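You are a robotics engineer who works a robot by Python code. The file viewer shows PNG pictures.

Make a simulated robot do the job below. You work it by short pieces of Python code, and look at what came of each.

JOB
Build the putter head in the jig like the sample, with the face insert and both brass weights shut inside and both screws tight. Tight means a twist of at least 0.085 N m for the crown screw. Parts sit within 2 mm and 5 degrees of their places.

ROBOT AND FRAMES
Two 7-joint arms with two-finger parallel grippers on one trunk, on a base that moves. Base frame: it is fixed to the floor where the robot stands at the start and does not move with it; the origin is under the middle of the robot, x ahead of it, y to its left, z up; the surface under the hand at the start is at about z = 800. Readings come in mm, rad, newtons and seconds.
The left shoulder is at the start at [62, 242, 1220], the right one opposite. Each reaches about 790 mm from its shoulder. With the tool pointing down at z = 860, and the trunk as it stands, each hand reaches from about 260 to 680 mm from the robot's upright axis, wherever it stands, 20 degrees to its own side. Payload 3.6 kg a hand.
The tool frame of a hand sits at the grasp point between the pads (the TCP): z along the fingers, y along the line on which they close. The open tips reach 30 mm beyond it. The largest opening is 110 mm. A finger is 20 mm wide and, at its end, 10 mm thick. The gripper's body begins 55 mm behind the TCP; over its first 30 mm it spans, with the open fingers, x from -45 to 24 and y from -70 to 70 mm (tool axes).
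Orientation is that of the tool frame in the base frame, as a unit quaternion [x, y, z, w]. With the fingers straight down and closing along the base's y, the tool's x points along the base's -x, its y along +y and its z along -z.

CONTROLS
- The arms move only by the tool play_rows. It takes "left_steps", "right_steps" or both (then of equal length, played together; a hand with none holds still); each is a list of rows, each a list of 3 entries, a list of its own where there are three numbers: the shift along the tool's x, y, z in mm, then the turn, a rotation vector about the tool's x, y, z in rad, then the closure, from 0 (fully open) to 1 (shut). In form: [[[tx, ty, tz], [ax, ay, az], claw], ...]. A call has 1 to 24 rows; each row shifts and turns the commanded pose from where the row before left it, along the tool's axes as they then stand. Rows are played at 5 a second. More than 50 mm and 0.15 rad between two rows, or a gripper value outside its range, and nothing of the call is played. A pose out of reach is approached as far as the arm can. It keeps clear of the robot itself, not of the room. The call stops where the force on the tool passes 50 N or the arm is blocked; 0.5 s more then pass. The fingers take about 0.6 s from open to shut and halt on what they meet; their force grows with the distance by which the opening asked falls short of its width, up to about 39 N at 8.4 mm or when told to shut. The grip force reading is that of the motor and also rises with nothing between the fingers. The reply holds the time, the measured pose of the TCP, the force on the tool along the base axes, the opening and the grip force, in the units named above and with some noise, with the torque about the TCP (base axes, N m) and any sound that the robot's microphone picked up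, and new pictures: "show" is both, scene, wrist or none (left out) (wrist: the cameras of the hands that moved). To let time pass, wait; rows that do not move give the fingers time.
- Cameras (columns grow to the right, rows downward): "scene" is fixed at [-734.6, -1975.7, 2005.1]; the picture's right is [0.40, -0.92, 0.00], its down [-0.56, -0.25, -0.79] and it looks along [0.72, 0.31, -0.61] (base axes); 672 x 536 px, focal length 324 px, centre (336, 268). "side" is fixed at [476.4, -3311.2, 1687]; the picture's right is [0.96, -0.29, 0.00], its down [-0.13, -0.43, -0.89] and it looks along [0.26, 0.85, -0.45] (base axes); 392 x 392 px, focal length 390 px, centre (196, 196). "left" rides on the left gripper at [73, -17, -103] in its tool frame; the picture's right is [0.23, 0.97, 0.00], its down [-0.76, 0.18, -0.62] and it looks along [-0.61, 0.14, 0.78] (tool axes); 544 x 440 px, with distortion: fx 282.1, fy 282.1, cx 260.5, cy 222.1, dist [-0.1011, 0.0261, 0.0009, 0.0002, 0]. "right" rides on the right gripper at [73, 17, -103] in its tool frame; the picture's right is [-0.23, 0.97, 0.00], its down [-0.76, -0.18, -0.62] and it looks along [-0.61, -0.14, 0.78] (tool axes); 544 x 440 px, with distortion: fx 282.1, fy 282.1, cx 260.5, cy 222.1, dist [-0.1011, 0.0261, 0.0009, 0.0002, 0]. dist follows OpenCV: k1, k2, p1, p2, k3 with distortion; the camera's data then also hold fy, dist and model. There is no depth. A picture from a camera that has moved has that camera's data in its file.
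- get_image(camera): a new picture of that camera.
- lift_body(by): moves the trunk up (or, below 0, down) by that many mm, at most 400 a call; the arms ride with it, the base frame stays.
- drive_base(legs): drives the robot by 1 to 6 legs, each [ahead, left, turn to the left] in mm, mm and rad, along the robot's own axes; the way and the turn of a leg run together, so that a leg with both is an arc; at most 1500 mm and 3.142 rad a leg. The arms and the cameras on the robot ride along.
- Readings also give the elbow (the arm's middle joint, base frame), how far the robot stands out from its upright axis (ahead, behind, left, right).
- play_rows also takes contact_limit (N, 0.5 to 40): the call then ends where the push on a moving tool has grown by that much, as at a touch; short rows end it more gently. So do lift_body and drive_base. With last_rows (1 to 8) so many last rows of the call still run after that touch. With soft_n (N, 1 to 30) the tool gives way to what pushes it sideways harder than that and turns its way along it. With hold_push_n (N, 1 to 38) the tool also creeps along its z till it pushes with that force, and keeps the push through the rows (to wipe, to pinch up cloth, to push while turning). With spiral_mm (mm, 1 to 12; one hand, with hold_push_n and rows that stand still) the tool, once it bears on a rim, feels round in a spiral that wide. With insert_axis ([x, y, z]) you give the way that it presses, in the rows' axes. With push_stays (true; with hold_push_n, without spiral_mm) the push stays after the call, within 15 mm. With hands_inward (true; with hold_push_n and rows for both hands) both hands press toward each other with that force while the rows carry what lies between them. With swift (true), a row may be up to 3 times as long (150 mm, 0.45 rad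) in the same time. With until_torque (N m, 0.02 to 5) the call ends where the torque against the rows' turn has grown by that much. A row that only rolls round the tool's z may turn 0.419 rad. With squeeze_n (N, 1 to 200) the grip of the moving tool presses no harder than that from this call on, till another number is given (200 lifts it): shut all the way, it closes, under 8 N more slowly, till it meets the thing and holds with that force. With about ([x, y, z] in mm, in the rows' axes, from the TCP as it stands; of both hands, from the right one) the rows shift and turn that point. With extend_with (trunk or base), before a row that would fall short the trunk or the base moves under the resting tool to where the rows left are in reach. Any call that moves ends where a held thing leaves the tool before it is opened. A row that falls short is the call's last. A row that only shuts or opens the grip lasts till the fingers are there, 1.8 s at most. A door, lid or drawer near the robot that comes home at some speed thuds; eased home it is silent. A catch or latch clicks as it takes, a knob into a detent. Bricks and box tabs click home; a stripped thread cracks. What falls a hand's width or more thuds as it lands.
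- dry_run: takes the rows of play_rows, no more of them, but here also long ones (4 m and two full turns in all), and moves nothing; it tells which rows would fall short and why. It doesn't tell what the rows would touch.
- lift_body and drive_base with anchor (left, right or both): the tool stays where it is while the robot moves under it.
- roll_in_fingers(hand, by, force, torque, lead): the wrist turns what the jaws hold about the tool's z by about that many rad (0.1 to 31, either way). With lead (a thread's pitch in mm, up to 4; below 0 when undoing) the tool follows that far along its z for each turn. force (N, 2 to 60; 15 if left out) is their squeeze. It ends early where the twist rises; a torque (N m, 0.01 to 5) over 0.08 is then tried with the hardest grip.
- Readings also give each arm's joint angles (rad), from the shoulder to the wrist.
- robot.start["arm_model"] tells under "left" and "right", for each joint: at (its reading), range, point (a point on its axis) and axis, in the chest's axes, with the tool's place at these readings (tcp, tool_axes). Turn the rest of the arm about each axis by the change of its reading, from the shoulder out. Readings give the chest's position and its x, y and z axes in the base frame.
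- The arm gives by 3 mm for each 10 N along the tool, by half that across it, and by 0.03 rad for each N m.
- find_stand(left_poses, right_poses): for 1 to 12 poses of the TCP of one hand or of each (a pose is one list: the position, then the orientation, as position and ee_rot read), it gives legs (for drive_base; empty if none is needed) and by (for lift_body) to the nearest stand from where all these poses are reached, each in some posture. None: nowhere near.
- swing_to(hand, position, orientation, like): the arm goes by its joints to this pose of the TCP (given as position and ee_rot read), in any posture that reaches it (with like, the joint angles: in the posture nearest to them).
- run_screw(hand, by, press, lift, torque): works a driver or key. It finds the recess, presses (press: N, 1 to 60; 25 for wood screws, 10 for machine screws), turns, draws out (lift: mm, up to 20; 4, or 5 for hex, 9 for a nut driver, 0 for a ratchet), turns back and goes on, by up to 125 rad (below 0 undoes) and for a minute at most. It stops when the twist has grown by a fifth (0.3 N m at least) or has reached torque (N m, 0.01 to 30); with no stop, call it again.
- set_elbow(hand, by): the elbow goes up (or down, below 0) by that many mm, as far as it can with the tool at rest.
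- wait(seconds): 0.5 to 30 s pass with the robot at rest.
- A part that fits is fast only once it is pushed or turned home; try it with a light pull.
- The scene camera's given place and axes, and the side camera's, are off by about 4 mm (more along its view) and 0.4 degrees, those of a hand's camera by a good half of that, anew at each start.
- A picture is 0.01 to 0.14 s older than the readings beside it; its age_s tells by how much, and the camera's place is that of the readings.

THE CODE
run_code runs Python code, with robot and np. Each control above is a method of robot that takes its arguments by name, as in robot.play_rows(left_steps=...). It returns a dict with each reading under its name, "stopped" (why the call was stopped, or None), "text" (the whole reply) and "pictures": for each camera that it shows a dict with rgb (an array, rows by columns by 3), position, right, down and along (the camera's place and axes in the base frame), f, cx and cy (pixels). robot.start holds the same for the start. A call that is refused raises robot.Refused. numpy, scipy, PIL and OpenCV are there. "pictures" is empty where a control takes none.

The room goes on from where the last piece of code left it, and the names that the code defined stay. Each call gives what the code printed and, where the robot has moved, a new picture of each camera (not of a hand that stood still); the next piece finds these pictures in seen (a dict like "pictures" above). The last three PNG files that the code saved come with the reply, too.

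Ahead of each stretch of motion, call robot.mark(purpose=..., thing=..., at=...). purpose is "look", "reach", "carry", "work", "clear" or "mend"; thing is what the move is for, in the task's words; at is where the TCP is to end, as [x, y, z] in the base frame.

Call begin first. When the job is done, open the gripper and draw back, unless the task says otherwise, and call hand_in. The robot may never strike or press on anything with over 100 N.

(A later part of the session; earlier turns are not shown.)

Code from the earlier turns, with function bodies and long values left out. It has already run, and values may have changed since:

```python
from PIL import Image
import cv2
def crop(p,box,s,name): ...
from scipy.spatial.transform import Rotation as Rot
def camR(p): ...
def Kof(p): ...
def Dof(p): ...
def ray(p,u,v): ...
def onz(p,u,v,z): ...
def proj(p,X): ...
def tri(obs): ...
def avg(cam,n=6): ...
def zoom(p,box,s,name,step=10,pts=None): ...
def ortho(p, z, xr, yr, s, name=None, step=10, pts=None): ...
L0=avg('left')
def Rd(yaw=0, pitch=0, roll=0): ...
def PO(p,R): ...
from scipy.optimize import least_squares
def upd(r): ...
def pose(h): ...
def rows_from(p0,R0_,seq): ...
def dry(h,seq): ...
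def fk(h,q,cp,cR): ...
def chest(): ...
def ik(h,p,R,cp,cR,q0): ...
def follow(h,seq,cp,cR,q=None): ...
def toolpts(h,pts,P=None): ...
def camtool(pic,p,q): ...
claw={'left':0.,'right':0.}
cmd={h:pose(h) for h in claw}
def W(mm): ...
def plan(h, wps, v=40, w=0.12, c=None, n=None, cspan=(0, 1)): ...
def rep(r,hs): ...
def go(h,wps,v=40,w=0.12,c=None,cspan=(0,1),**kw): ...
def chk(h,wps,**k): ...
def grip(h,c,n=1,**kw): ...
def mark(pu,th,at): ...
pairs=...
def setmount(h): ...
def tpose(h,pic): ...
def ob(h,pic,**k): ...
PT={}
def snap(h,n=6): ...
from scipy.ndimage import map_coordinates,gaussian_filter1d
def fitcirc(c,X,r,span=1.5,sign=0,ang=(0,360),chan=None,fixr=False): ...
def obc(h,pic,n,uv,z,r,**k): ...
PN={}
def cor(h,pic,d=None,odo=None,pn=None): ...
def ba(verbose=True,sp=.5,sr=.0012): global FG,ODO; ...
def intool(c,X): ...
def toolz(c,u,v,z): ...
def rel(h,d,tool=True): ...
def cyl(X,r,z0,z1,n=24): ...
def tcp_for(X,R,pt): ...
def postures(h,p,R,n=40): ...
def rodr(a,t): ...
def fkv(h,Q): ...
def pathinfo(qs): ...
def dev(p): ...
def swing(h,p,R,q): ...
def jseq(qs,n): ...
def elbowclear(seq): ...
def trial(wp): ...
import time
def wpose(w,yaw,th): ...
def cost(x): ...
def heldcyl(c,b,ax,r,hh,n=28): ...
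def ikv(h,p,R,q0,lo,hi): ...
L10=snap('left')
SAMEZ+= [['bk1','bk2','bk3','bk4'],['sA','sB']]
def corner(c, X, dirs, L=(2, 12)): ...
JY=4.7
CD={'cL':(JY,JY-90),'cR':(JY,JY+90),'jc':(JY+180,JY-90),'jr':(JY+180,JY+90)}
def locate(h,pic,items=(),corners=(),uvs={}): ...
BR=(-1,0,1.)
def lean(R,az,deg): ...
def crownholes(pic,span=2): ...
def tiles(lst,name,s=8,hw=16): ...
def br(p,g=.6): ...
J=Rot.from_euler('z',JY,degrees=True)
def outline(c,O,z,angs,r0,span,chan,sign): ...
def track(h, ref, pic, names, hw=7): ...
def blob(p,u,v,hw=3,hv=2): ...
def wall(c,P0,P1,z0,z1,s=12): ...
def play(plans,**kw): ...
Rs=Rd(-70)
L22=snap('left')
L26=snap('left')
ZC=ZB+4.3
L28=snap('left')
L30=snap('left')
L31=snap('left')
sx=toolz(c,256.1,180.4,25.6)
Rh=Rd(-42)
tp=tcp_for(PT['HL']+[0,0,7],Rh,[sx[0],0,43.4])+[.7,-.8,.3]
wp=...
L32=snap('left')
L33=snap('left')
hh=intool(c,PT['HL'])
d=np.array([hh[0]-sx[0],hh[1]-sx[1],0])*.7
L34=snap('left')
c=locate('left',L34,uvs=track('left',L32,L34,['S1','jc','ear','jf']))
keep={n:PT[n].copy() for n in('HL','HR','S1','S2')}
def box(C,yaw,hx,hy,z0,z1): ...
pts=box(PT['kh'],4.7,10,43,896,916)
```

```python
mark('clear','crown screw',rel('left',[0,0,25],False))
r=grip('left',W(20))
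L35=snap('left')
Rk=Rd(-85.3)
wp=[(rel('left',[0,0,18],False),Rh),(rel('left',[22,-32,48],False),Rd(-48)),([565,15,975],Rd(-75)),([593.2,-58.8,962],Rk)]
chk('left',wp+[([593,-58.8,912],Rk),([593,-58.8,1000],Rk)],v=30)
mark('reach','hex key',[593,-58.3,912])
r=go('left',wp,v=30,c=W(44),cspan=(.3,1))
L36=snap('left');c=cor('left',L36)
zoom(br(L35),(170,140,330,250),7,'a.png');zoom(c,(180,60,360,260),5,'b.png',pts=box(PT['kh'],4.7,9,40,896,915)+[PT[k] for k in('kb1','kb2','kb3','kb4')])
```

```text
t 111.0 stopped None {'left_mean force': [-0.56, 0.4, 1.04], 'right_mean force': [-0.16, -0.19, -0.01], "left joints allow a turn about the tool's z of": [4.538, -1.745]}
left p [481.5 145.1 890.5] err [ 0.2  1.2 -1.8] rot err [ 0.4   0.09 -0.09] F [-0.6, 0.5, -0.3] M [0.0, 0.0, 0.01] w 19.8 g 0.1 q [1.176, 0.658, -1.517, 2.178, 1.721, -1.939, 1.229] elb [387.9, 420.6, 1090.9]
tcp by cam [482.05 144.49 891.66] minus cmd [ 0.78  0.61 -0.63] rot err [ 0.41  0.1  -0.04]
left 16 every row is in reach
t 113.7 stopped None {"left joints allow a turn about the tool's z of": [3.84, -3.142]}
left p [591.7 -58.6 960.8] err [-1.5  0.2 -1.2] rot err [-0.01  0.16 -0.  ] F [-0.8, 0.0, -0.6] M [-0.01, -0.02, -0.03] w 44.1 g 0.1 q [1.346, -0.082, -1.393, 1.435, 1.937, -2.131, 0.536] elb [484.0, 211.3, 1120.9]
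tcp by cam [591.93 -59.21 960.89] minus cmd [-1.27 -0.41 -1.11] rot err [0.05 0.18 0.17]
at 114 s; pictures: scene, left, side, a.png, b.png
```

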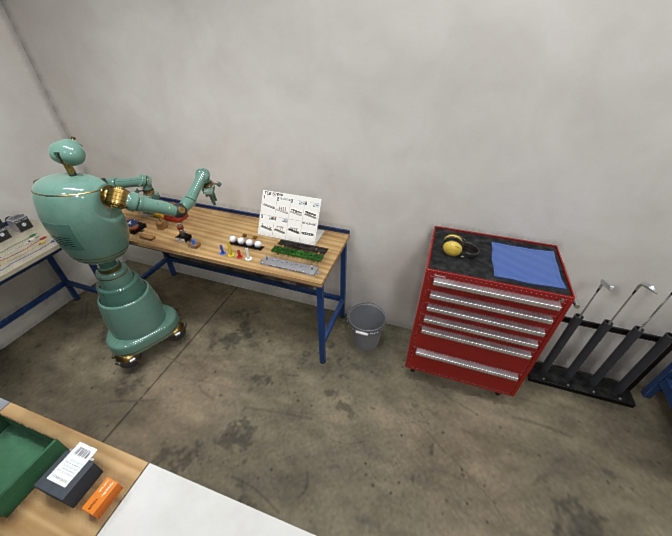

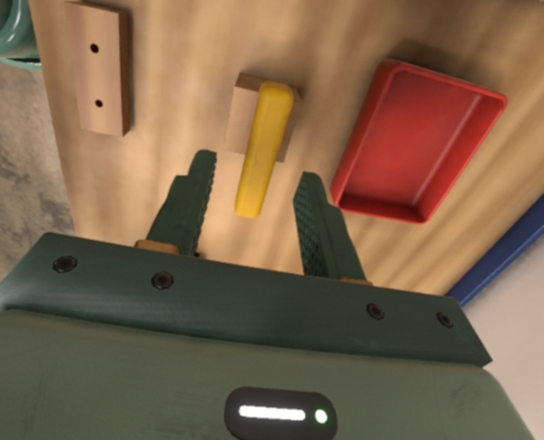

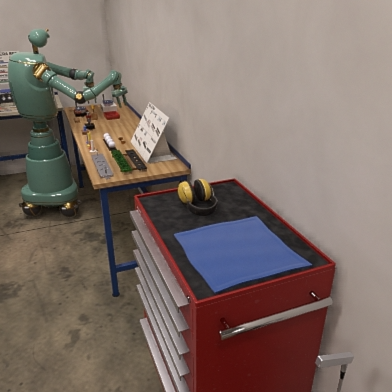

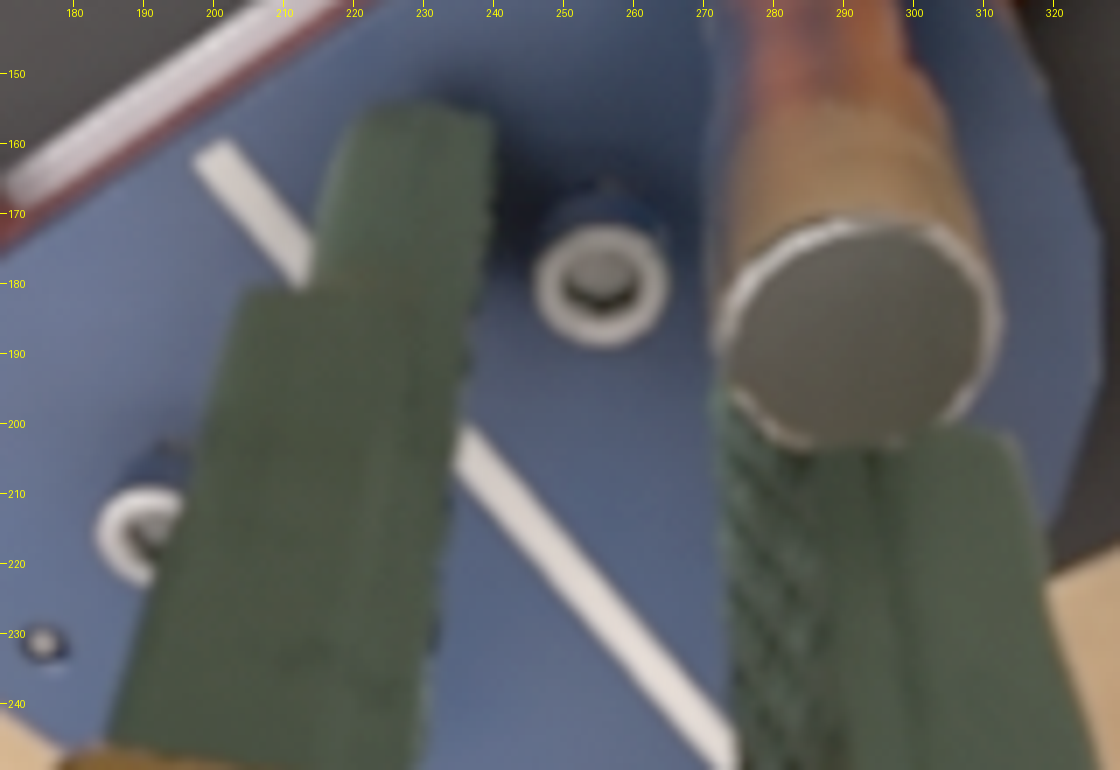

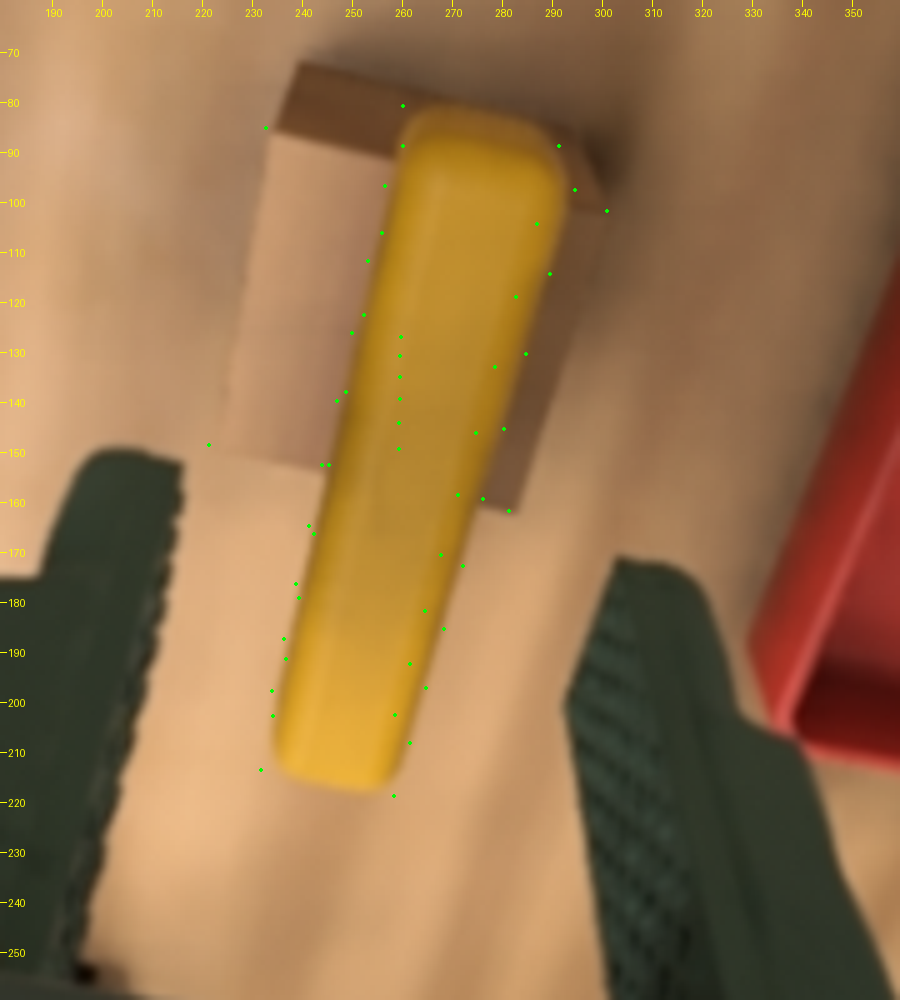

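```python
c=locate('left',L36,uvs=dict(kb1=(233.7,85.7),kb0=(239.3,71.5),kb4=(282.7,162.5),kb3=(301.8,102.3)))
KC=np.mean([PT[k] for k in('kb1','kb2','kb3','kb4','kh')],0);d=KC-c['tcp'][0];print(KC,d)
g=cmd['left'][0]+[d[0],d[1],0];g[2]=912.5
r=go('left',[(g+[0,0,25],Rk),(g,Rk)],v=18,c=W(32))
L37=snap('left');c=locate('left',L37,uvs=track('left',L36,L37,['kb1','kb0','bk1','bk3']));print(intool(c,KC),(c['tcp'][1]*Rk.inv()).as_rotvec(degrees=True))
zoom(c,(180,60,360,260),5,'b.png',pts=box(KC,4.7,9,40,896,915)+[PT[k] for k in('kb1','kb2','kb3','kb4')])
```

```text
tcp [591.2  -59.11 960.47] minus cmd [-2.   -0.31 -1.53] res [-0.  -0.1  0.2  0.3 -0.5 -0.2  0.1 -0. ]
[592.52308957 -58.08059977 854.44523911] [   1.32678682    1.02990236 -106.02737568]
t 115.1 stopped None {"left joints allow a turn about the tool's z of": [3.491, -2.618]}
left p [592.8 -57.5 913. ] err [-1.7  0.3  0.5] rot err [ 0.16  0.01 -0.08] F [-0.8, -0.5, -0.2] M [0.0, 0.04, 0.0] w 33.5 g 0.0 q [1.239, -0.084, -1.414, 1.382, 1.778, -2.047, 0.435] elb [474.5, 207.5, 1090.3]
tcp by cam [593.37 -57.99 912.58] minus cmd [-1.16 -0.22  0.08] rot err [ 0.11  0.01 -0.06]
tcp [592.43 -57.46 912.27] minus cmd [-2.09  0.31 -0.23] res [-0.1 -0.6  0.1  0.   0.3 -0.1 -0.3  0.5]
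[-7.41927322e-01  4.13805730e-02  5.78214003e+01] [0.11050911 0.01364983 0.04688626]
at 115 s; pictures: scene, left, side, b.png
```

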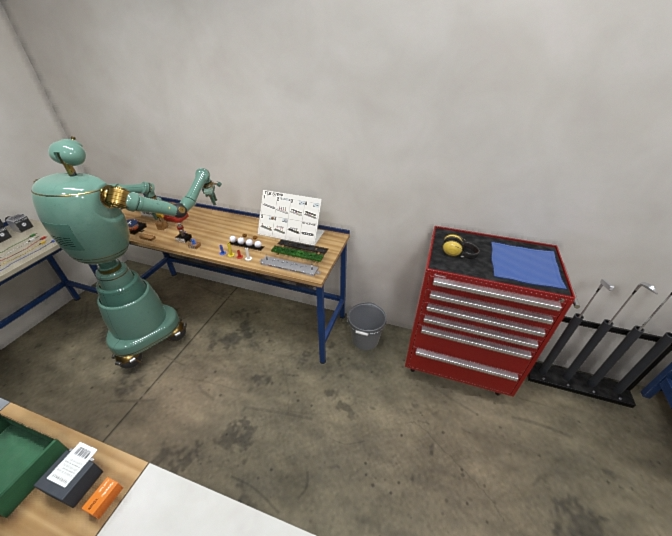

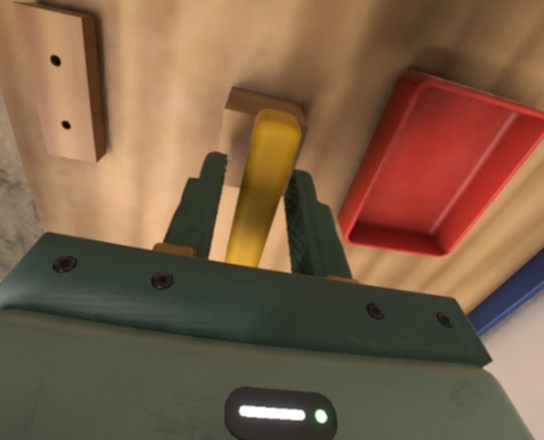

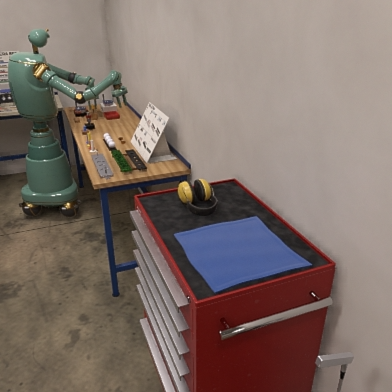

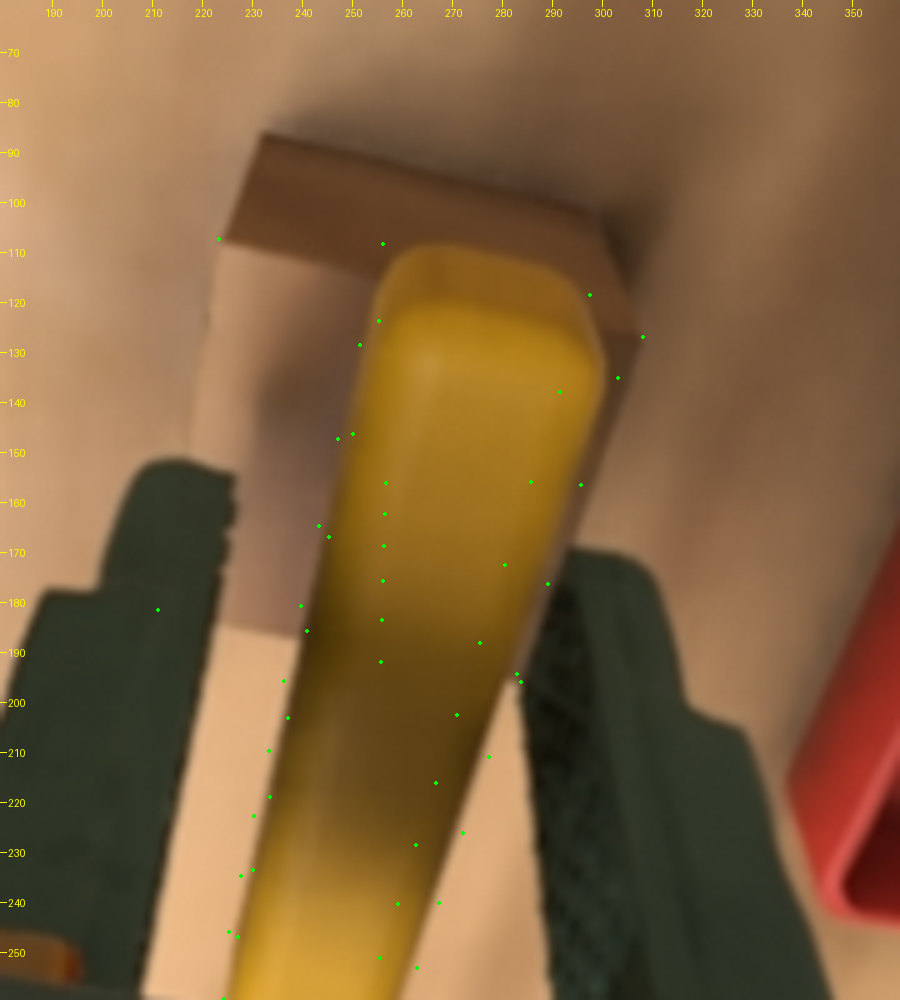

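```python
r=go('left',[(rel('left',[-.5,0,0]),None)],c=W(24))
r=grip('left',1,squeeze_n=200)
L38=snap('left');c=locate('left',L38,uvs=track('left',L36,L38,['kb1','kb0','bk1','bk3']));KT=intool(c,KC);print(KT);gk=cmd['left'][0].copy();kpose=c['tcp']
tp=np.array([PT['HR'][0]+.8,PT['HR'][1]-.5,990])
wp=[(gk+[0,0,25],Rk),(gk+[0,0,58],Rk),(gk+[-8,12,86],Rk),([520,50,1003],Rk),(tp,Rk)]
chk('left',wp+[(tp-[0,0,45],Rk)],v=25)
mark('carry','hex key',tp)
r=go('left',wp,v=25)
L39=snap('left');c=locate('left',L39,uvs=track('left',L22,L39,['S1','S2','jr','jf']));print(intool(c,PT['HR']))
zoom(br(c),(180,30,380,200),6,'a.png',pts=cyl(PT['HR'],5,866,866,12)+cyl(PT['HL'],5,866,866,12))
Image.fromarray(np.hstack([p['rgb'][90:270,200:330] for p in(L37,L38,L39)])).resize((1170,540),Image.BICUBIC).save('b.png')
D1=avg('side');zoom(D1,(60,75,110,120),16,'c.png',5,pts=[c['tcp'][0]-[0,0,z] for z in(0,30,100)]+[PT['HR']])
```

```text
t 115.7 stopped None {"left joints allow a turn about the tool's z of": [3.491, -2.618]}
left p [593.  -58.  913.1] err [-1.6  0.3  0.6] rot err [ 0.16  0.01 -0.08] F [0.4, -0.6, 0.2] M [0.0, -0.02, -0.02] w 25.4 g 0.0 q [1.241, -0.087, -1.414, 1.379, 1.78, -2.047, 0.433] elb [474.5, 207.5, 1090.3]
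t 116.3 stopped None {'left_mean force': [-0.2, 0.24, 1.04], 'right_mean force': [-0.12, 0.24, 0.13], "left joints allow a turn about the tool's z of": [3.491, -2.618]}
left p [594.  -57.6 911.6] err [-0.6  0.7 -0.9] rot err [ 0.24  0.09 -0.08] F [-0.9, -0.1, 0.9] M [0.01, 0.08, 0.0] w 17.4 g 39.0 q [1.241, -0.089, -1.414, 1.374, 1.78, -2.047, 0.429] elb [478.0, 207.3, 1087.9]
tcp by cam [593.96 -58.23 912.3 ] minus cmd [-0.6   0.03 -0.2 ] rot err [ 0.14  0.13 -0.04]
tcp [593.07 -57.78 912.88] minus cmd [-1.5   0.49  0.38] res [-0.1 -0.2  0.2  0.4  1.1 -0.2 -0.9  0.2]
[-0.43431931 -0.41612563 58.43265896]
left 15 every row is in reach
t 119.4 stopped None {"left joints allow a turn about the tool's z of": [4.189, -2.443]}
left p [485.5 100.8 990.3] err [0.4 0.2 0.3] rot err [ 0.16  0.17 -0.08] F [0.3, -0.4, -0.9] M [-0.01, 0.01, 0.01] w 17.4 g 38.7 q [1.393, 0.506, -1.421, 2.227, 2.114, -2.15, 0.771] elb [441.4, 384.5, 1142.6]
tcp by cam [484.36 101.25 988.86] minus cmd [-0.79  0.7  -1.14] rot err [ 0.19  0.06 -0.07]
tcp [484.07 101.12 989.98] minus cmd [-1.08  0.57 -0.02] res [-2.1  0.   0.3 -0.3 -0.1 -0.   0.5  0.4]
[ -0.54739117   0.40734626 135.23319583]
at 119 s; pictures: scene, left, side, a.png, b.png, c.png
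```

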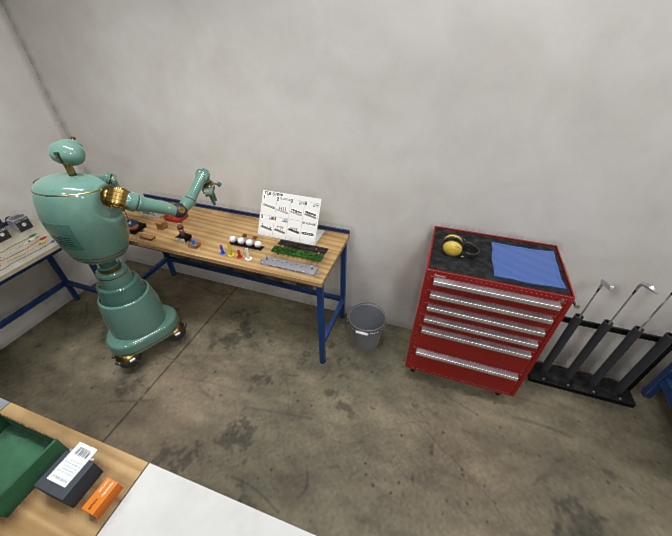

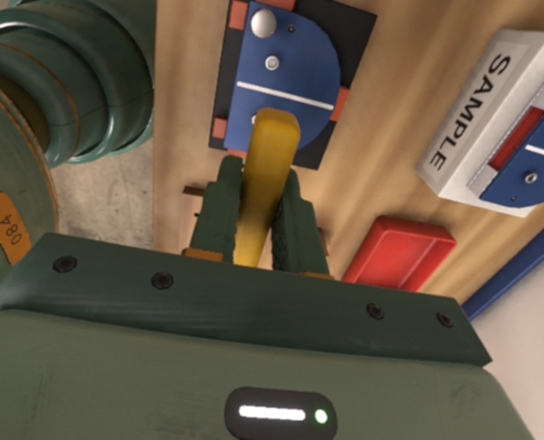

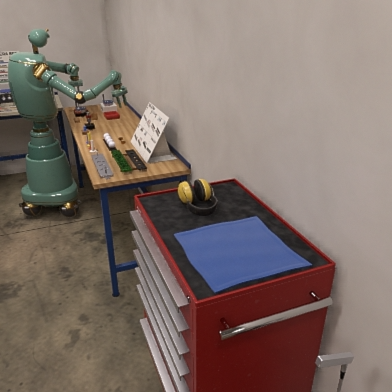

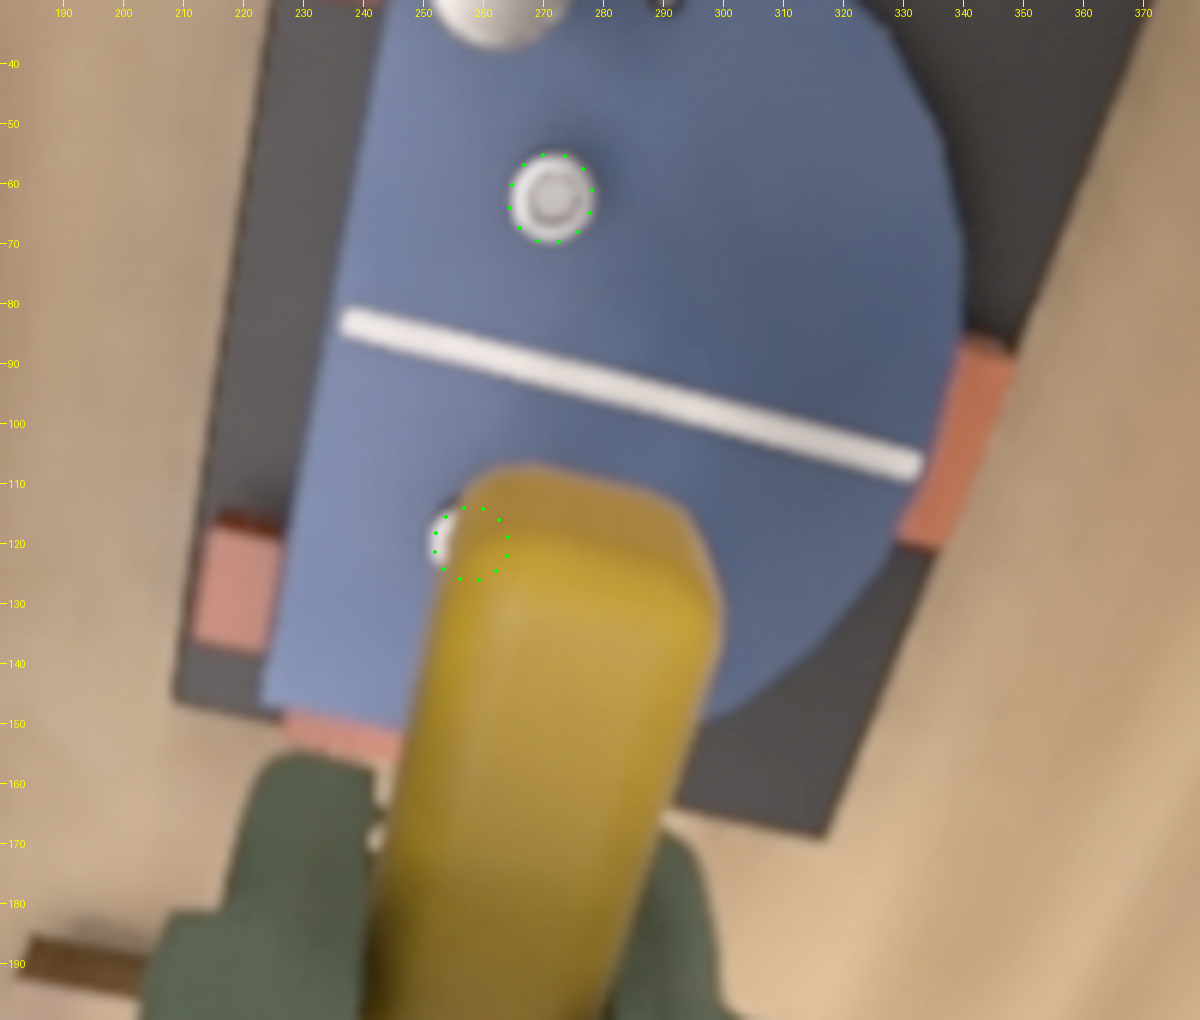

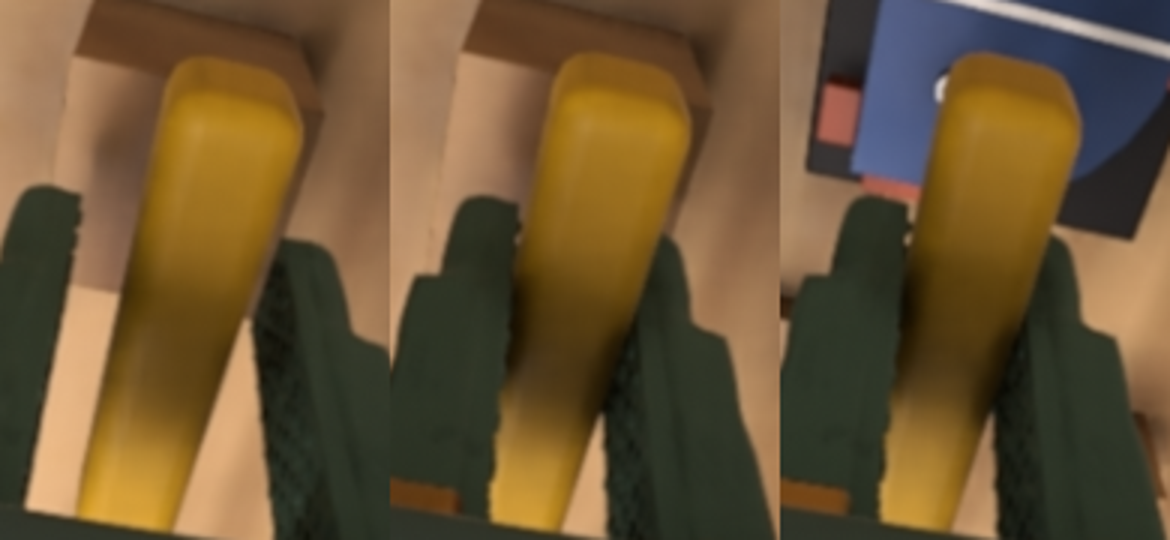

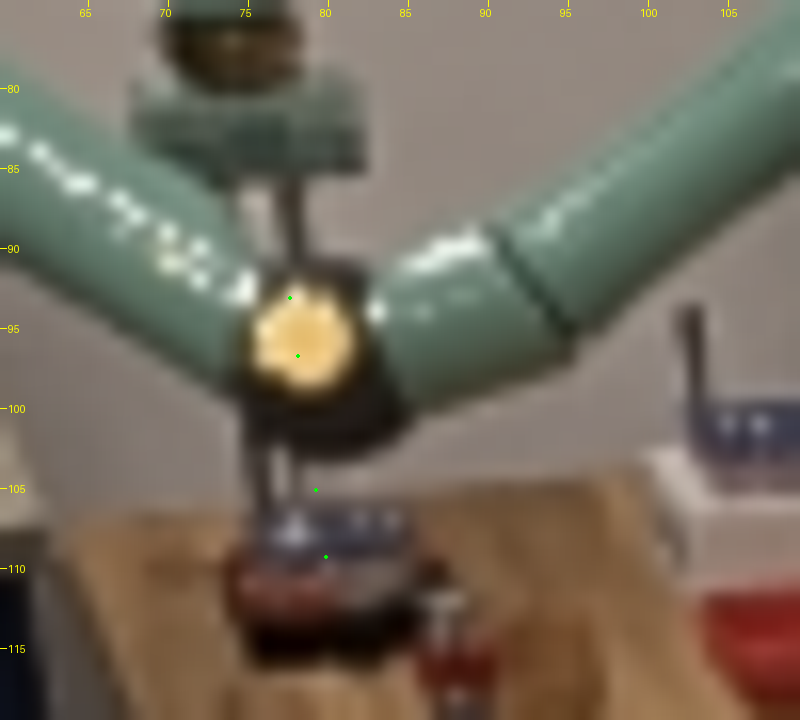

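```python
mark('work','crown screw',[PT['HR'][0],PT['HR'][1],970])
r=go('left',[(rel('left',[0,0,-32],False),Rk)],v=1.6,contact_limit=2.5)
L40=snap('left');c=locate('left',L40,uvs=track('left',L39,L40,['S2','jr','jf','jc']));print(intool(c,PT['HR']))
zoom(br(c),(180,30,380,200),6,'a.png',pts=cyl(PT['HR'],5,866,866,12)+cyl(PT['HL'],5,866,866,12))
```

```text
t 122.7 stopped stopped in row 14 (left hand): the force on the tool changed by as much as was asked; the commanded pose now lies on the row's line, as far along as the tool got {"left joints allow a turn about the tool's z of": [4.014, -2.443], 'stopped in row 14 (left hand)': "the force on the tool changed by as much as was asked; the commanded pose now lies on the row's line, as far along as the tool got"}
left p [485.  100.7 968.9] err [-0.1  0.1  0. ] rot err [ 0.15  0.33 -0.08] F [-1.3, 0.1, 1.4] M [0.0, 0.19, 0.0] w 17.4 g 38.8 q [1.34, 0.508, -1.433, 2.21, 2.047, -2.138, 0.74] elb [433.7, 385.9, 1125.0]
tcp by cam [484.38 100.46 970.43] minus cmd [-0.76 -0.09  1.55] rot err [ 0.09  0.21 -0.07]
tcp [484.5  101.31 970.39] minus cmd [-0.65  0.76  1.51] res [-0.   0.  -0.   0.1 -0.1  0.1  0.2 -0.2]
[ -0.48844697   0.23583893 115.64866235]
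at 123 s; pictures: scene, left, side, a.png
```

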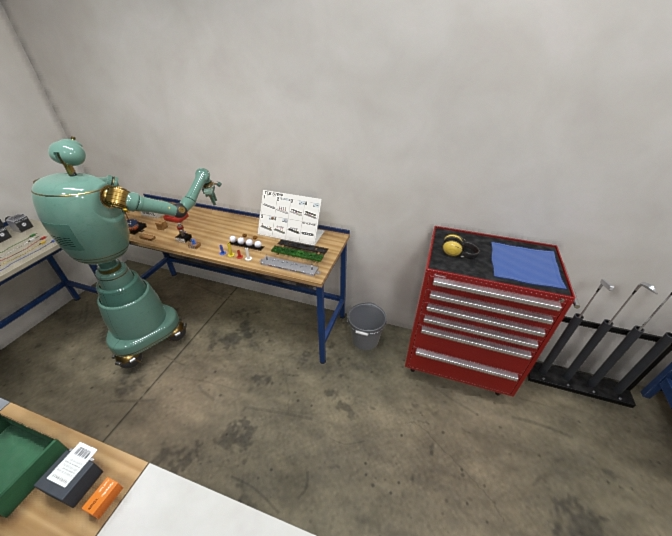

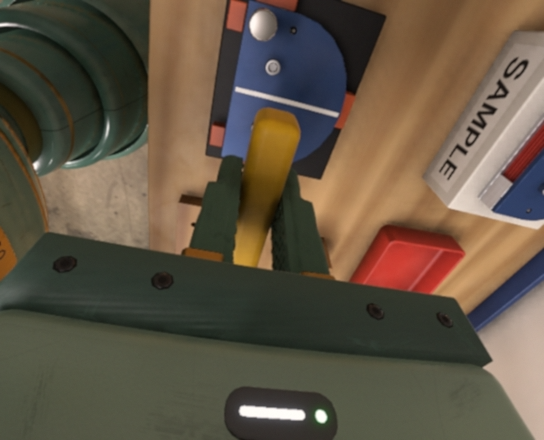

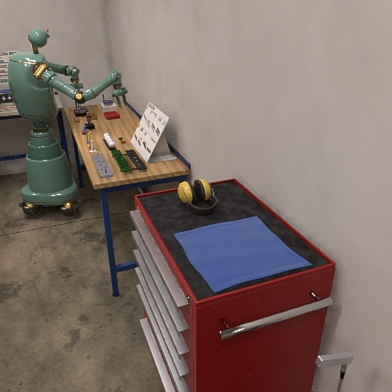

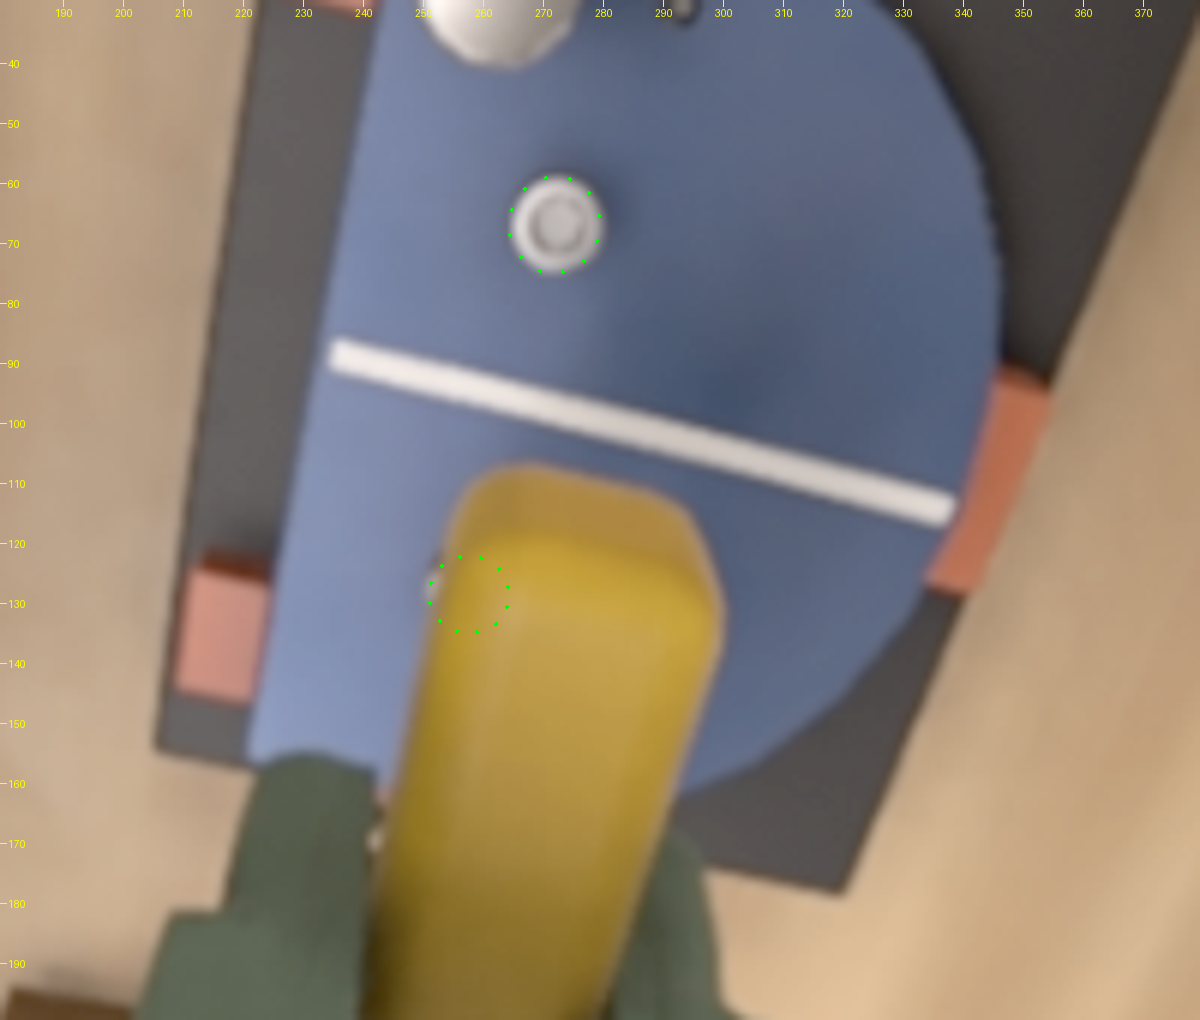

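```python
r=go('left',[(rel('left',[-.6,0,7.5],False),Rk)],v=5)
t0=time.time()
r=upd(robot.run_screw(hand='left',by=60,press=10,lift=5,torque=0.15));print(r['text'],time.time()-t0)
cmd['left']=pose('left');print((pose('left')[1]*Rd(0).inv()).as_euler('zyx',degrees=True))
L41=snap('left');zoom(br(L41),(130,0,430,250),4,'a.png')
```

```text
t 124.0 stopped None {"left joints allow a turn about the tool's z of": [4.189, -2.443]}
left p [484.2 101.9 976.8] err [-0.3  1.3  0.4] rot err [ 0.08  0.08 -0.08] F [-0.8, -0.5, -0.4] M [0.0, 0.03, 0.03] w 17.4 g 39.0 q [1.365, 0.51, -1.431, 2.222, 2.07, -2.138, 0.75] elb [435.3, 387.3, 1131.4]
t: 192.4
left_position: [485.4, 100.6, 975.9]
left_ee_rot: [-0.599, 0.801, 0.002, -0.004]
left_wrist_force: [0.3, 0.6, -0.9]
left_moment: [0.0, 0.01, 0.02]
left_width: 17.4
left_grasp_force: 39.1
left_joint angles: [1.361, 0.506, -1.436, 2.211, 2.065, -2.126, -2.77]
left_elbow: [437.0, 382.8, 1132.1]
right_position: [794.6, -401.0, 1001.9]
right_ee_rot: [0.864, -0.496, 0.084, -0.03]
right_wrist_force: [0.1, -0.3, -0.7]
right_moment: [-0.01, -0.05, 0.01]
right_width: 39.5
right_grasp_force: 0.0
right_joint angles: [0.913, 0.581, -0.049, 1.328, 2.576, 2.564, 0.047]
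right_elbow: [507.0, -394.6, 1056.2]
trunk travel left (down, up): [-335.0, 428.0]
robot x, y, heading: [168.7, -37.9, 0.166]
stands out: [607.0, 324.0, 429.0, 558.0]
chest position: [210.4, -29.2, 1221.6]
chest axes: [[0.9786, 0.1681, -0.1184], [-0.1693, 0.9856, 0.0001], [0.1167, 0.02, 0.993]]
turned: 5.271 107.56578207015991
[73.5797995   0.50422577 -0.09095088]
tcp by cam [484.93 100.48 975.95] minus cmd [-0.47 -0.12  0.05] rot err [ 0.06 -0.   -0.12]
at 192 s; pictures: scene, left, side, a.png
```

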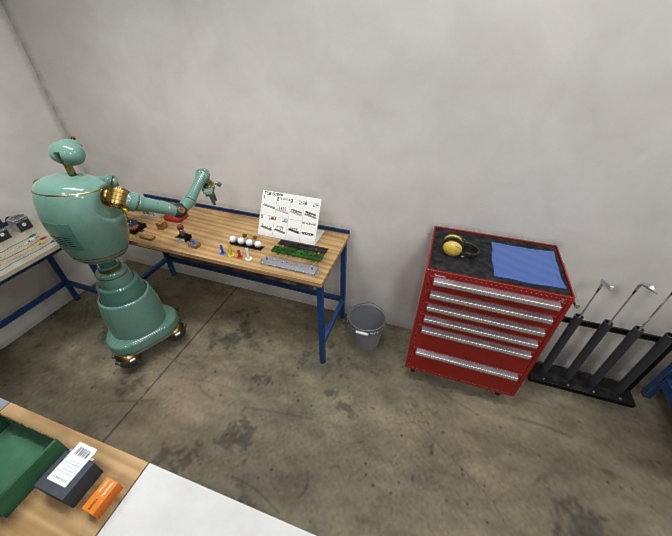

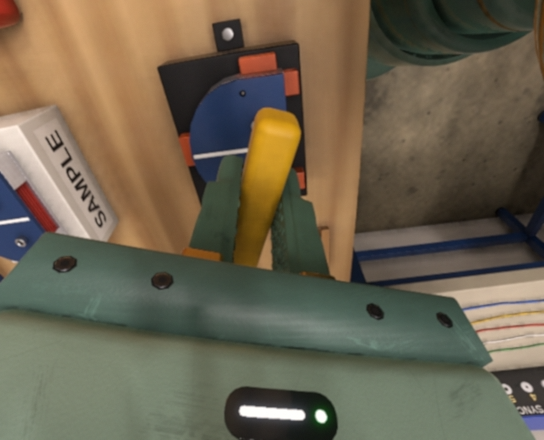

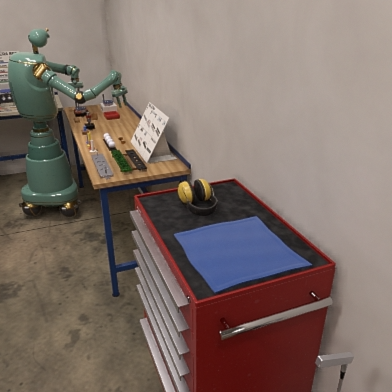

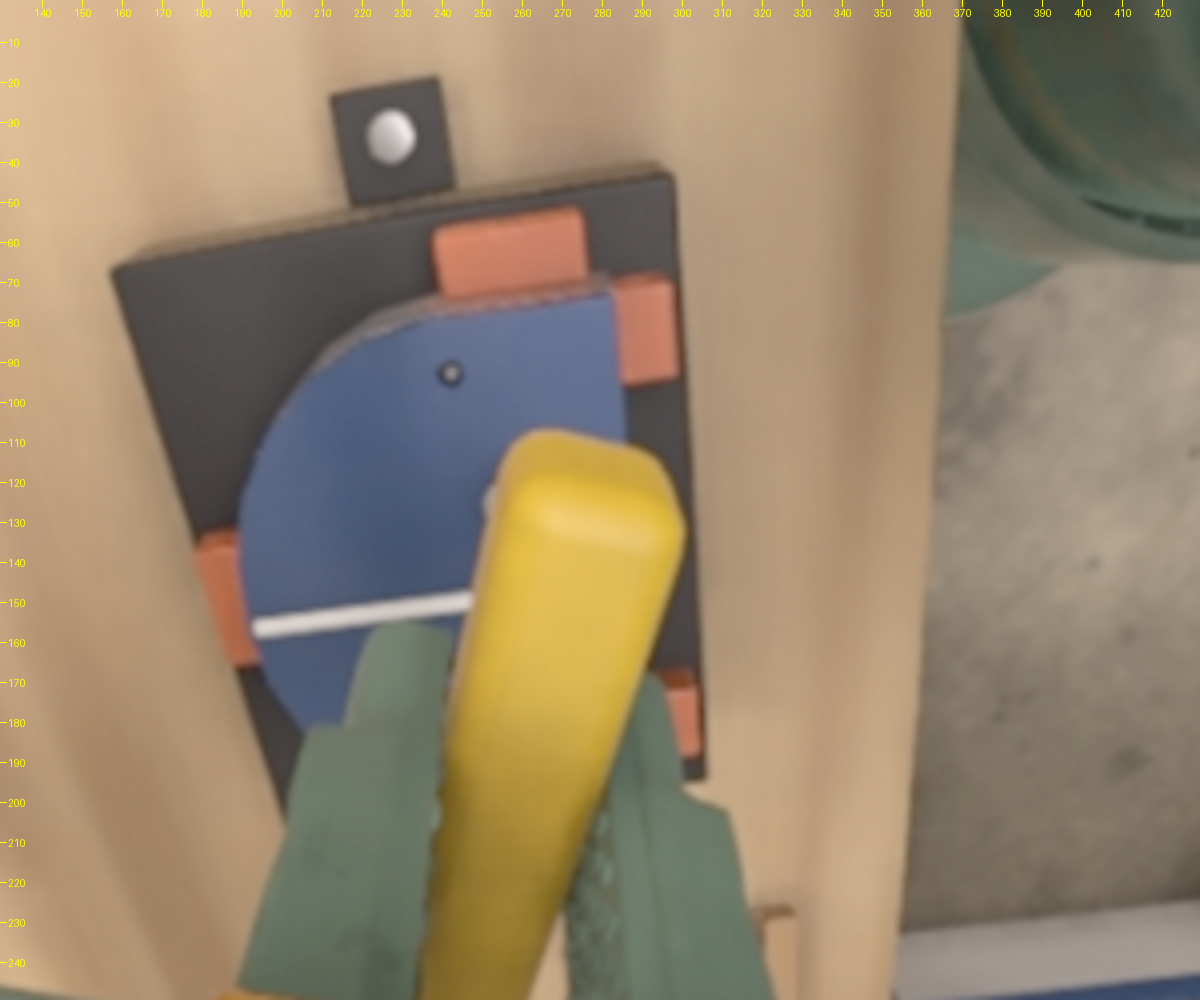

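```python
c=cor('left',L41)
print({n:proj(c,PT[n])[0].round(1) for n in('S2','jr','jf','ear3')})
c=locate('left',L41,uvs=dict(S2=(192.3,156.7),jr=(156.7,67),jf=(298,42.8),ear3=(211.5,23.3)));print(intool(c,[*PT['HR'][:2],865]))
# a level map of the jig for locating the hand at any yaw
print({n:PT[n].round(1) for n in('S1','S2','jr','jf','jc','ear','ear2','ear3')})
JO=(PT['HL']+PT['HR'])/2
print({n:J.inv().apply(PT[n]-JO).round(1) for n in('S1','S2','jr','jf','jc','ear','ear2','ear3','HL','HR','hL','hR')})
for p,uv in((L41,(242.1,92.8)),(L22,(266.7,133.3)),(L32,(181.3,218))): print(J.inv().apply(onz(cor('left',p),*uv,ZC)-JO).round(1))
print(J.inv().apply(onz(c,306,194.3,828.6)-JO))
```

```text
{'S2': array([193.8, 156.2]), 'jr': array([157.5,  65.9]), 'jf': array([298.5,  40.5]), 'ear3': array([212.5,  22.8])}
tcp [484.18  99.89 975.6 ] minus cmd [-1.22 -0.71 -0.3 ] res [ 0.6  0.3 -0.1 -0.2 -0.4 -1.3  0.2  0.4]
[ -1.51416854  -0.75422453 110.59308189]
{'S1': array([460.3, 120.7, 854.7]), 'S2': array([540.8, 127.7, 854.7]), 'jr': array([562.7,  58.1, 828.5]), 'jf': array([448.8,  47.7, 826.1]), 'jc': array([550.7, 200.1, 828.7]), 'ear': array([501.7, 218. , 803.6]), 'ear2': array([478.5, 215.9, 803.9]), 'ear3': array([517. ,  32.3, 804.3])}
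{'S1': array([-22.2,  -0.4,   0. ]), 'S2': array([58.7,  0.1,  0. ]), 'jr': array([ 74.7, -71.1, -26.2]), 'jf': array([-39.6, -72.2, -28.6]), 'jc': array([ 74.4,  71.4, -26.1]), 'ear': array([ 27. ,  93.2, -51.1]), 'ear2': array([  3.7,  93. , -50.8]), 'ear3': array([ 27.1, -93.1, -50.5]), 'HL': array([-0.2, 21.9,  0. ]), 'HR': array([  0.2, -21.9,   0. ]), 'hL': array([-0.6, 21.9, -4.2]), 'hR': array([ -0.6, -22.1,  -4.3])}
[  7.5 -46.    0. ]
[  8.  -46.2   0. ]
[  7.7 -46.4   0. ]
[-39.28588394  69.8340674  -26.14342935]
at 192 s; pictures: none, as the robot has not moved
```

```python
def JP(*x): return JO+J.apply(x)
PT['jf']=JP(-39.7,-71.2,-26.2);PT['jl']=JP(-39.9,71.2,-26.2);PT['PB']=JP(7.9,-46,0);PT['PA']=JP(7.5,46,0);PT['ear4']=JP(3.7,-93.1,-50.7)
CD.update(jf=(JY,JY+90),jl=(JY,JY-90),ear4=(JY,JY+90))
hull=np.array([[245,100],[305,105],[308,135],[300,165],[330,200],[335,285],[544,300],[544,440],[0,440],[0,225],[190,240],[200,175],[220,148],[243,148]],np.int32)
def vis(c,X,m=7):
    u,v=proj(c,X)[0];return m<u<544-m and m<v<440-m and cv2.pointPolygonTest(hull,(float(u),float(v)),True)<-m
def jloc(pic,h='left',quiet=False):
    PN.pop(id(pic),None);rd=np.array([x[1] for x in pairs[h] if x[0] is pic][0])-tpose(h,pic)[0];x0=np.r_[rd*.6,0,0,0];PN[id(pic)]=x0
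    rgb=pic['rgb'].astype(float);g=rgb.mean(2)
    for it in range(3):
        c=cor(h,pic);E=[] # (point, normal, pixel, weight)
        ss=np.linspace(-3.5,3.5,141)/(1+.5*it)
        def prof(X,t,n,s_): return np.mean([map_coordinates(g,proj(c,X+l*t+s_[:,None]*n)[:,::-1].T,order=1) for l in np.linspace(-3,3,7)],0)
        for a,b in(('jf','jr'),('jr','jc'),('jc','jl'),('jl','jf')):
            t=PT[b]-PT[a];L=np.linalg.norm(t);t=t/L;n=np.array([t[1],-t[0],0])
            if (c['position']-PT[a])@n>-6: continue
            for l in np.arange(6,L-5,8):
                X=PT[a]+l*t
                if not vis(c,X): continue
                p=prof(X,t,n,ss);ui=proj(c,X-3*n)[0].round().astype(int);uo=proj(c,X+3*n)[0].round().astype(int);ci=rgb[ui[1],ui[0]];co=rgb[uo[1],uo[0]]
                if np.ptp(ci)>14 or co[0]-co[2]<30: continue
                s=ss[np.argmax(gaussian_filter1d(p,6,order=1,mode='nearest'))];E.append((X,n,proj(c,X+s*n)[0],.35))
        t=PT['S2']-PT['S1'];L=np.linalg.norm(t);t/=L;n=np.array([t[1],-t[0],0]);s2=np.linspace(-5.5,5.5,111)
        for l in np.arange(5,L-4,7):
            X=PT['S1']+l*t
            if vis(c,X,9):
                p=prof(X,t,n,s2)
                if np.ptp(p)>50: w=np.clip(p-(p.max()+p.min())/2,0,np.ptp(p)*.3);E.append((X,n,proj(c,X+n*(w@s2)/w.sum())[0],1))
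        for k,sg in(('S1',-1),('S2',1)):
            if vis(c,PT[k]):
                p=np.mean([map_coordinates(g,proj(c,PT[k]+l*n+ss[:,None]*t*sg)[:,::-1].T,order=1) for l in(-.7,0,.7)],0);s=ss[np.argmin(gaussian_filter1d(p,6,order=1,mode='nearest'))];E.append((PT[k],t,proj(c,PT[k]+s*t*sg)[0],1.3))
        for k in('PA','PB'):
            if it and vis(c,PT[k]):
                Y,rr,e=fitcirc(c,PT[k],2.2,span=1,chan=BR,sign=1)
                if e<.2 and 1.6<rr<2.7: E+=[(PT[k],t,proj(c,Y)[0],1.3),(PT[k],n,proj(c,Y)[0],1.3)]
        D=np.array([camR(c).T@ray(c,*e[2])[1] for e in E]);X=np.array([e[0] for e in E]);N=np.array([e[1] for e in E]);w=np.array([e[3] for e in E])
        def f(x):
            q=cor(h,pic,pn=x);d=D@camR(q).T;Y=q['position']+d*((X[:,2]-q['position'][2])/d[:,2])[:,None]
            return np.r_[(x-x0)/([.6]*3+[.0012]*3),((Y-X)*N).sum(1)*w/.2]
        s=least_squares(f,x0,x_scale='jac',loss='soft_l1',f_scale=1.5);PN[id(pic)]=s.x
    c=cor(h,pic)
    if not quiet: print('tcp',c['tcp'][0].round(2),'minus cmd',(c['tcp'][0]-cmd[h][0]).round(2),'n',len(E),'rms',np.sqrt(np.mean(s.fun[6:]**2)).round(2))
    return c
for p in (L28,L39,L40,L41): c=jloc(p);print(intool(c,[*PT['HR'][:2],865]).round(2))
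```

```text
tcp [483.78 100.99 889.63] minus cmd [ -1.62   0.39 -86.27] n 20 rms 0.39
[-0.15  0.54 24.63]
tcp [484.42 101.   989.06] minus cmd [-0.98  0.4  13.16] n 35 rms 1.25
[-3.4000e-01  6.0000e-02  1.2406e+02]
tcp [484.68 101.22 969.41] minus cmd [-0.72  0.62 -6.49] n 31 rms 0.92
[ -0.34  -0.   104.41]
tcp [484.64  99.97 975.4 ] minus cmd [-0.76 -0.63 -0.5 ] n 16 rms 0.83
[ -1.33  -0.43 110.4 ]
at 192 s; pictures: none, as the robot has not moved
```

```python
TIP=np.array([-.9,-.2,104.])
def yawof(R): return (R*Rd(0).inv()).as_euler('zyx',degrees=True)[0]
def roll(h,ang,step=.41,dz=0,**kw):
    n=int(np.ceil(abs(ang)/step));p,R=cmd[h];t=p+R.apply(TIP);seq=[]
    for i in range(1,n+1):
        Q=R*Rot.from_rotvec([0,0,ang*i/n]);seq.append((t-Q.apply(TIP)+R.apply([0,0,dz*i/n]),Q,claw[h]))
    return play({h:([[[0,0,dz/n],[0,0,ang/n],claw[h]] for i in range(n)],seq)},about=[float(x) for x in TIP],**kw)
yend=yawof(pose('left')[1])
mark('work','crown screw',[PT['HR'][0],PT['HR'][1],965])
r=roll('left',-np.radians(303))
L42=snap('left',3);c=jloc(L42);print(intool(c,[*PT['HR'][:2],865]).round(2),yawof(c['tcp'][1]),yend)
def aim(c,n,z):
    # commanded pose, upright, that puts the tip over screw n with the TCP at true height z
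    p,R=c['tcp'];zc=R.apply([0,0,1]);fix=Rot.from_rotvec(np.cross(zc,[0,0,-1]));R1=fix*R
    t=np.r_[PT[n][:2]-R1.apply(TIP)[:2],z];return cmd['left'][0]+t-p,fix*cmd['left'][1]
p1,R1_=aim(c,'HR',971)
r=go('left',[(p1,R1_)],v=3)
L43=snap('left',3);c=jloc(L43);print(intool(c,[*PT['HR'][:2],865]).round(2))
p1,R1_=aim(c,'HR',969.7)
r=go('left',[(p1,R1_),(p1-[0,0,7],R1_)],v=1.5,contact_limit=5)
L44=snap('left',3);c=jloc(L44);print(intool(c,[*PT['HR'][:2],865]).round(2))
```

```text
t 195.5 stopped None {"left joints allow a turn about the tool's z of": [5.934, -1.222]}
left p [483.6  99.7 974.4] err [-1.3 -1.6 -1.5] rot err [ 0.01  0.06 -0.25] F [-0.6, -0.3, -0.3] M [0.01, 0.0, 0.01] w 17.4 g 39.4 q [1.99, 0.403, -2.059, 2.217, 1.958, -1.314, 2.224] elb [457.1, 356.7, 1289.9]
tcp by cam [484.2  100.43 974.9 ] minus cmd [-0.73 -0.92 -1.  ] rot err [ 0.13 -0.02 -0.18]
tcp [483.24 100.13 974.56] minus cmd [-1.69 -1.22 -1.34] n 16 rms 1.71
[ -2.22   0.22 109.55] 16.494472822639594 73.57979949773764
t 196.3 stopped None {"left joints allow a turn about the tool's z of": [5.934, -1.222]}
left p [483.5 101.9 971.7] err [-1.6 -0.3 -0.6] rot err [-0.22  0.06 -0.25] F [-0.2, -0.7, 0.5] M [-0.05, 0.07, -0.02] w 17.4 g 39.2 q [1.981, 0.412, -2.063, 2.224, 1.932, -1.307, 2.227] elb [454.8, 362.3, 1287.9]
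tcp by cam [483.83 102.53 971.39] minus cmd [-1.29  0.33 -0.95] rot err [-0.15  0.13 -0.19]
tcp [483.63 101.68 971.37] minus cmd [-1.48 -0.53 -0.97] n 16 rms 1.39
[ -0.9   -0.31 106.37]
t 197.7 stopped stopped in row 4 (left hand): the force on the tool changed by as much as was asked; the commanded pose now lies on the row's line, as far along as the tool got {"left joints allow a turn about the tool's z of": [5.934, -1.222], 'stopped in row 4 (left hand)': "the force on the tool changed by as much as was asked; the commanded pose now lies on the row's line, as far along as the tool got"}
left p [483.3 101.2 970.8] err [-1.6 -0.3  0. ] rot err [-0.39 -0.02 -0.25] F [-0.5, 0.3, 2.0] M [0.04, 0.15, 0.0] w 17.4 g 39.0 q [1.981, 0.407, -2.066, 2.225, 1.927, -1.307, 2.236] elb [458.3, 360.4, 1287.7]
tcp by cam [483.89 101.56 971.33] minus cmd [-1.03  0.02  0.55] rot err [-0.24  0.   -0.34]
tcp [483.05 101.11 970.78] minus cmd [-1.86 -0.43  0.  ] n 16 rms 1.73
[ -1.07  -0.21 105.78]
at 198 s; pictures: scene, left, side
```

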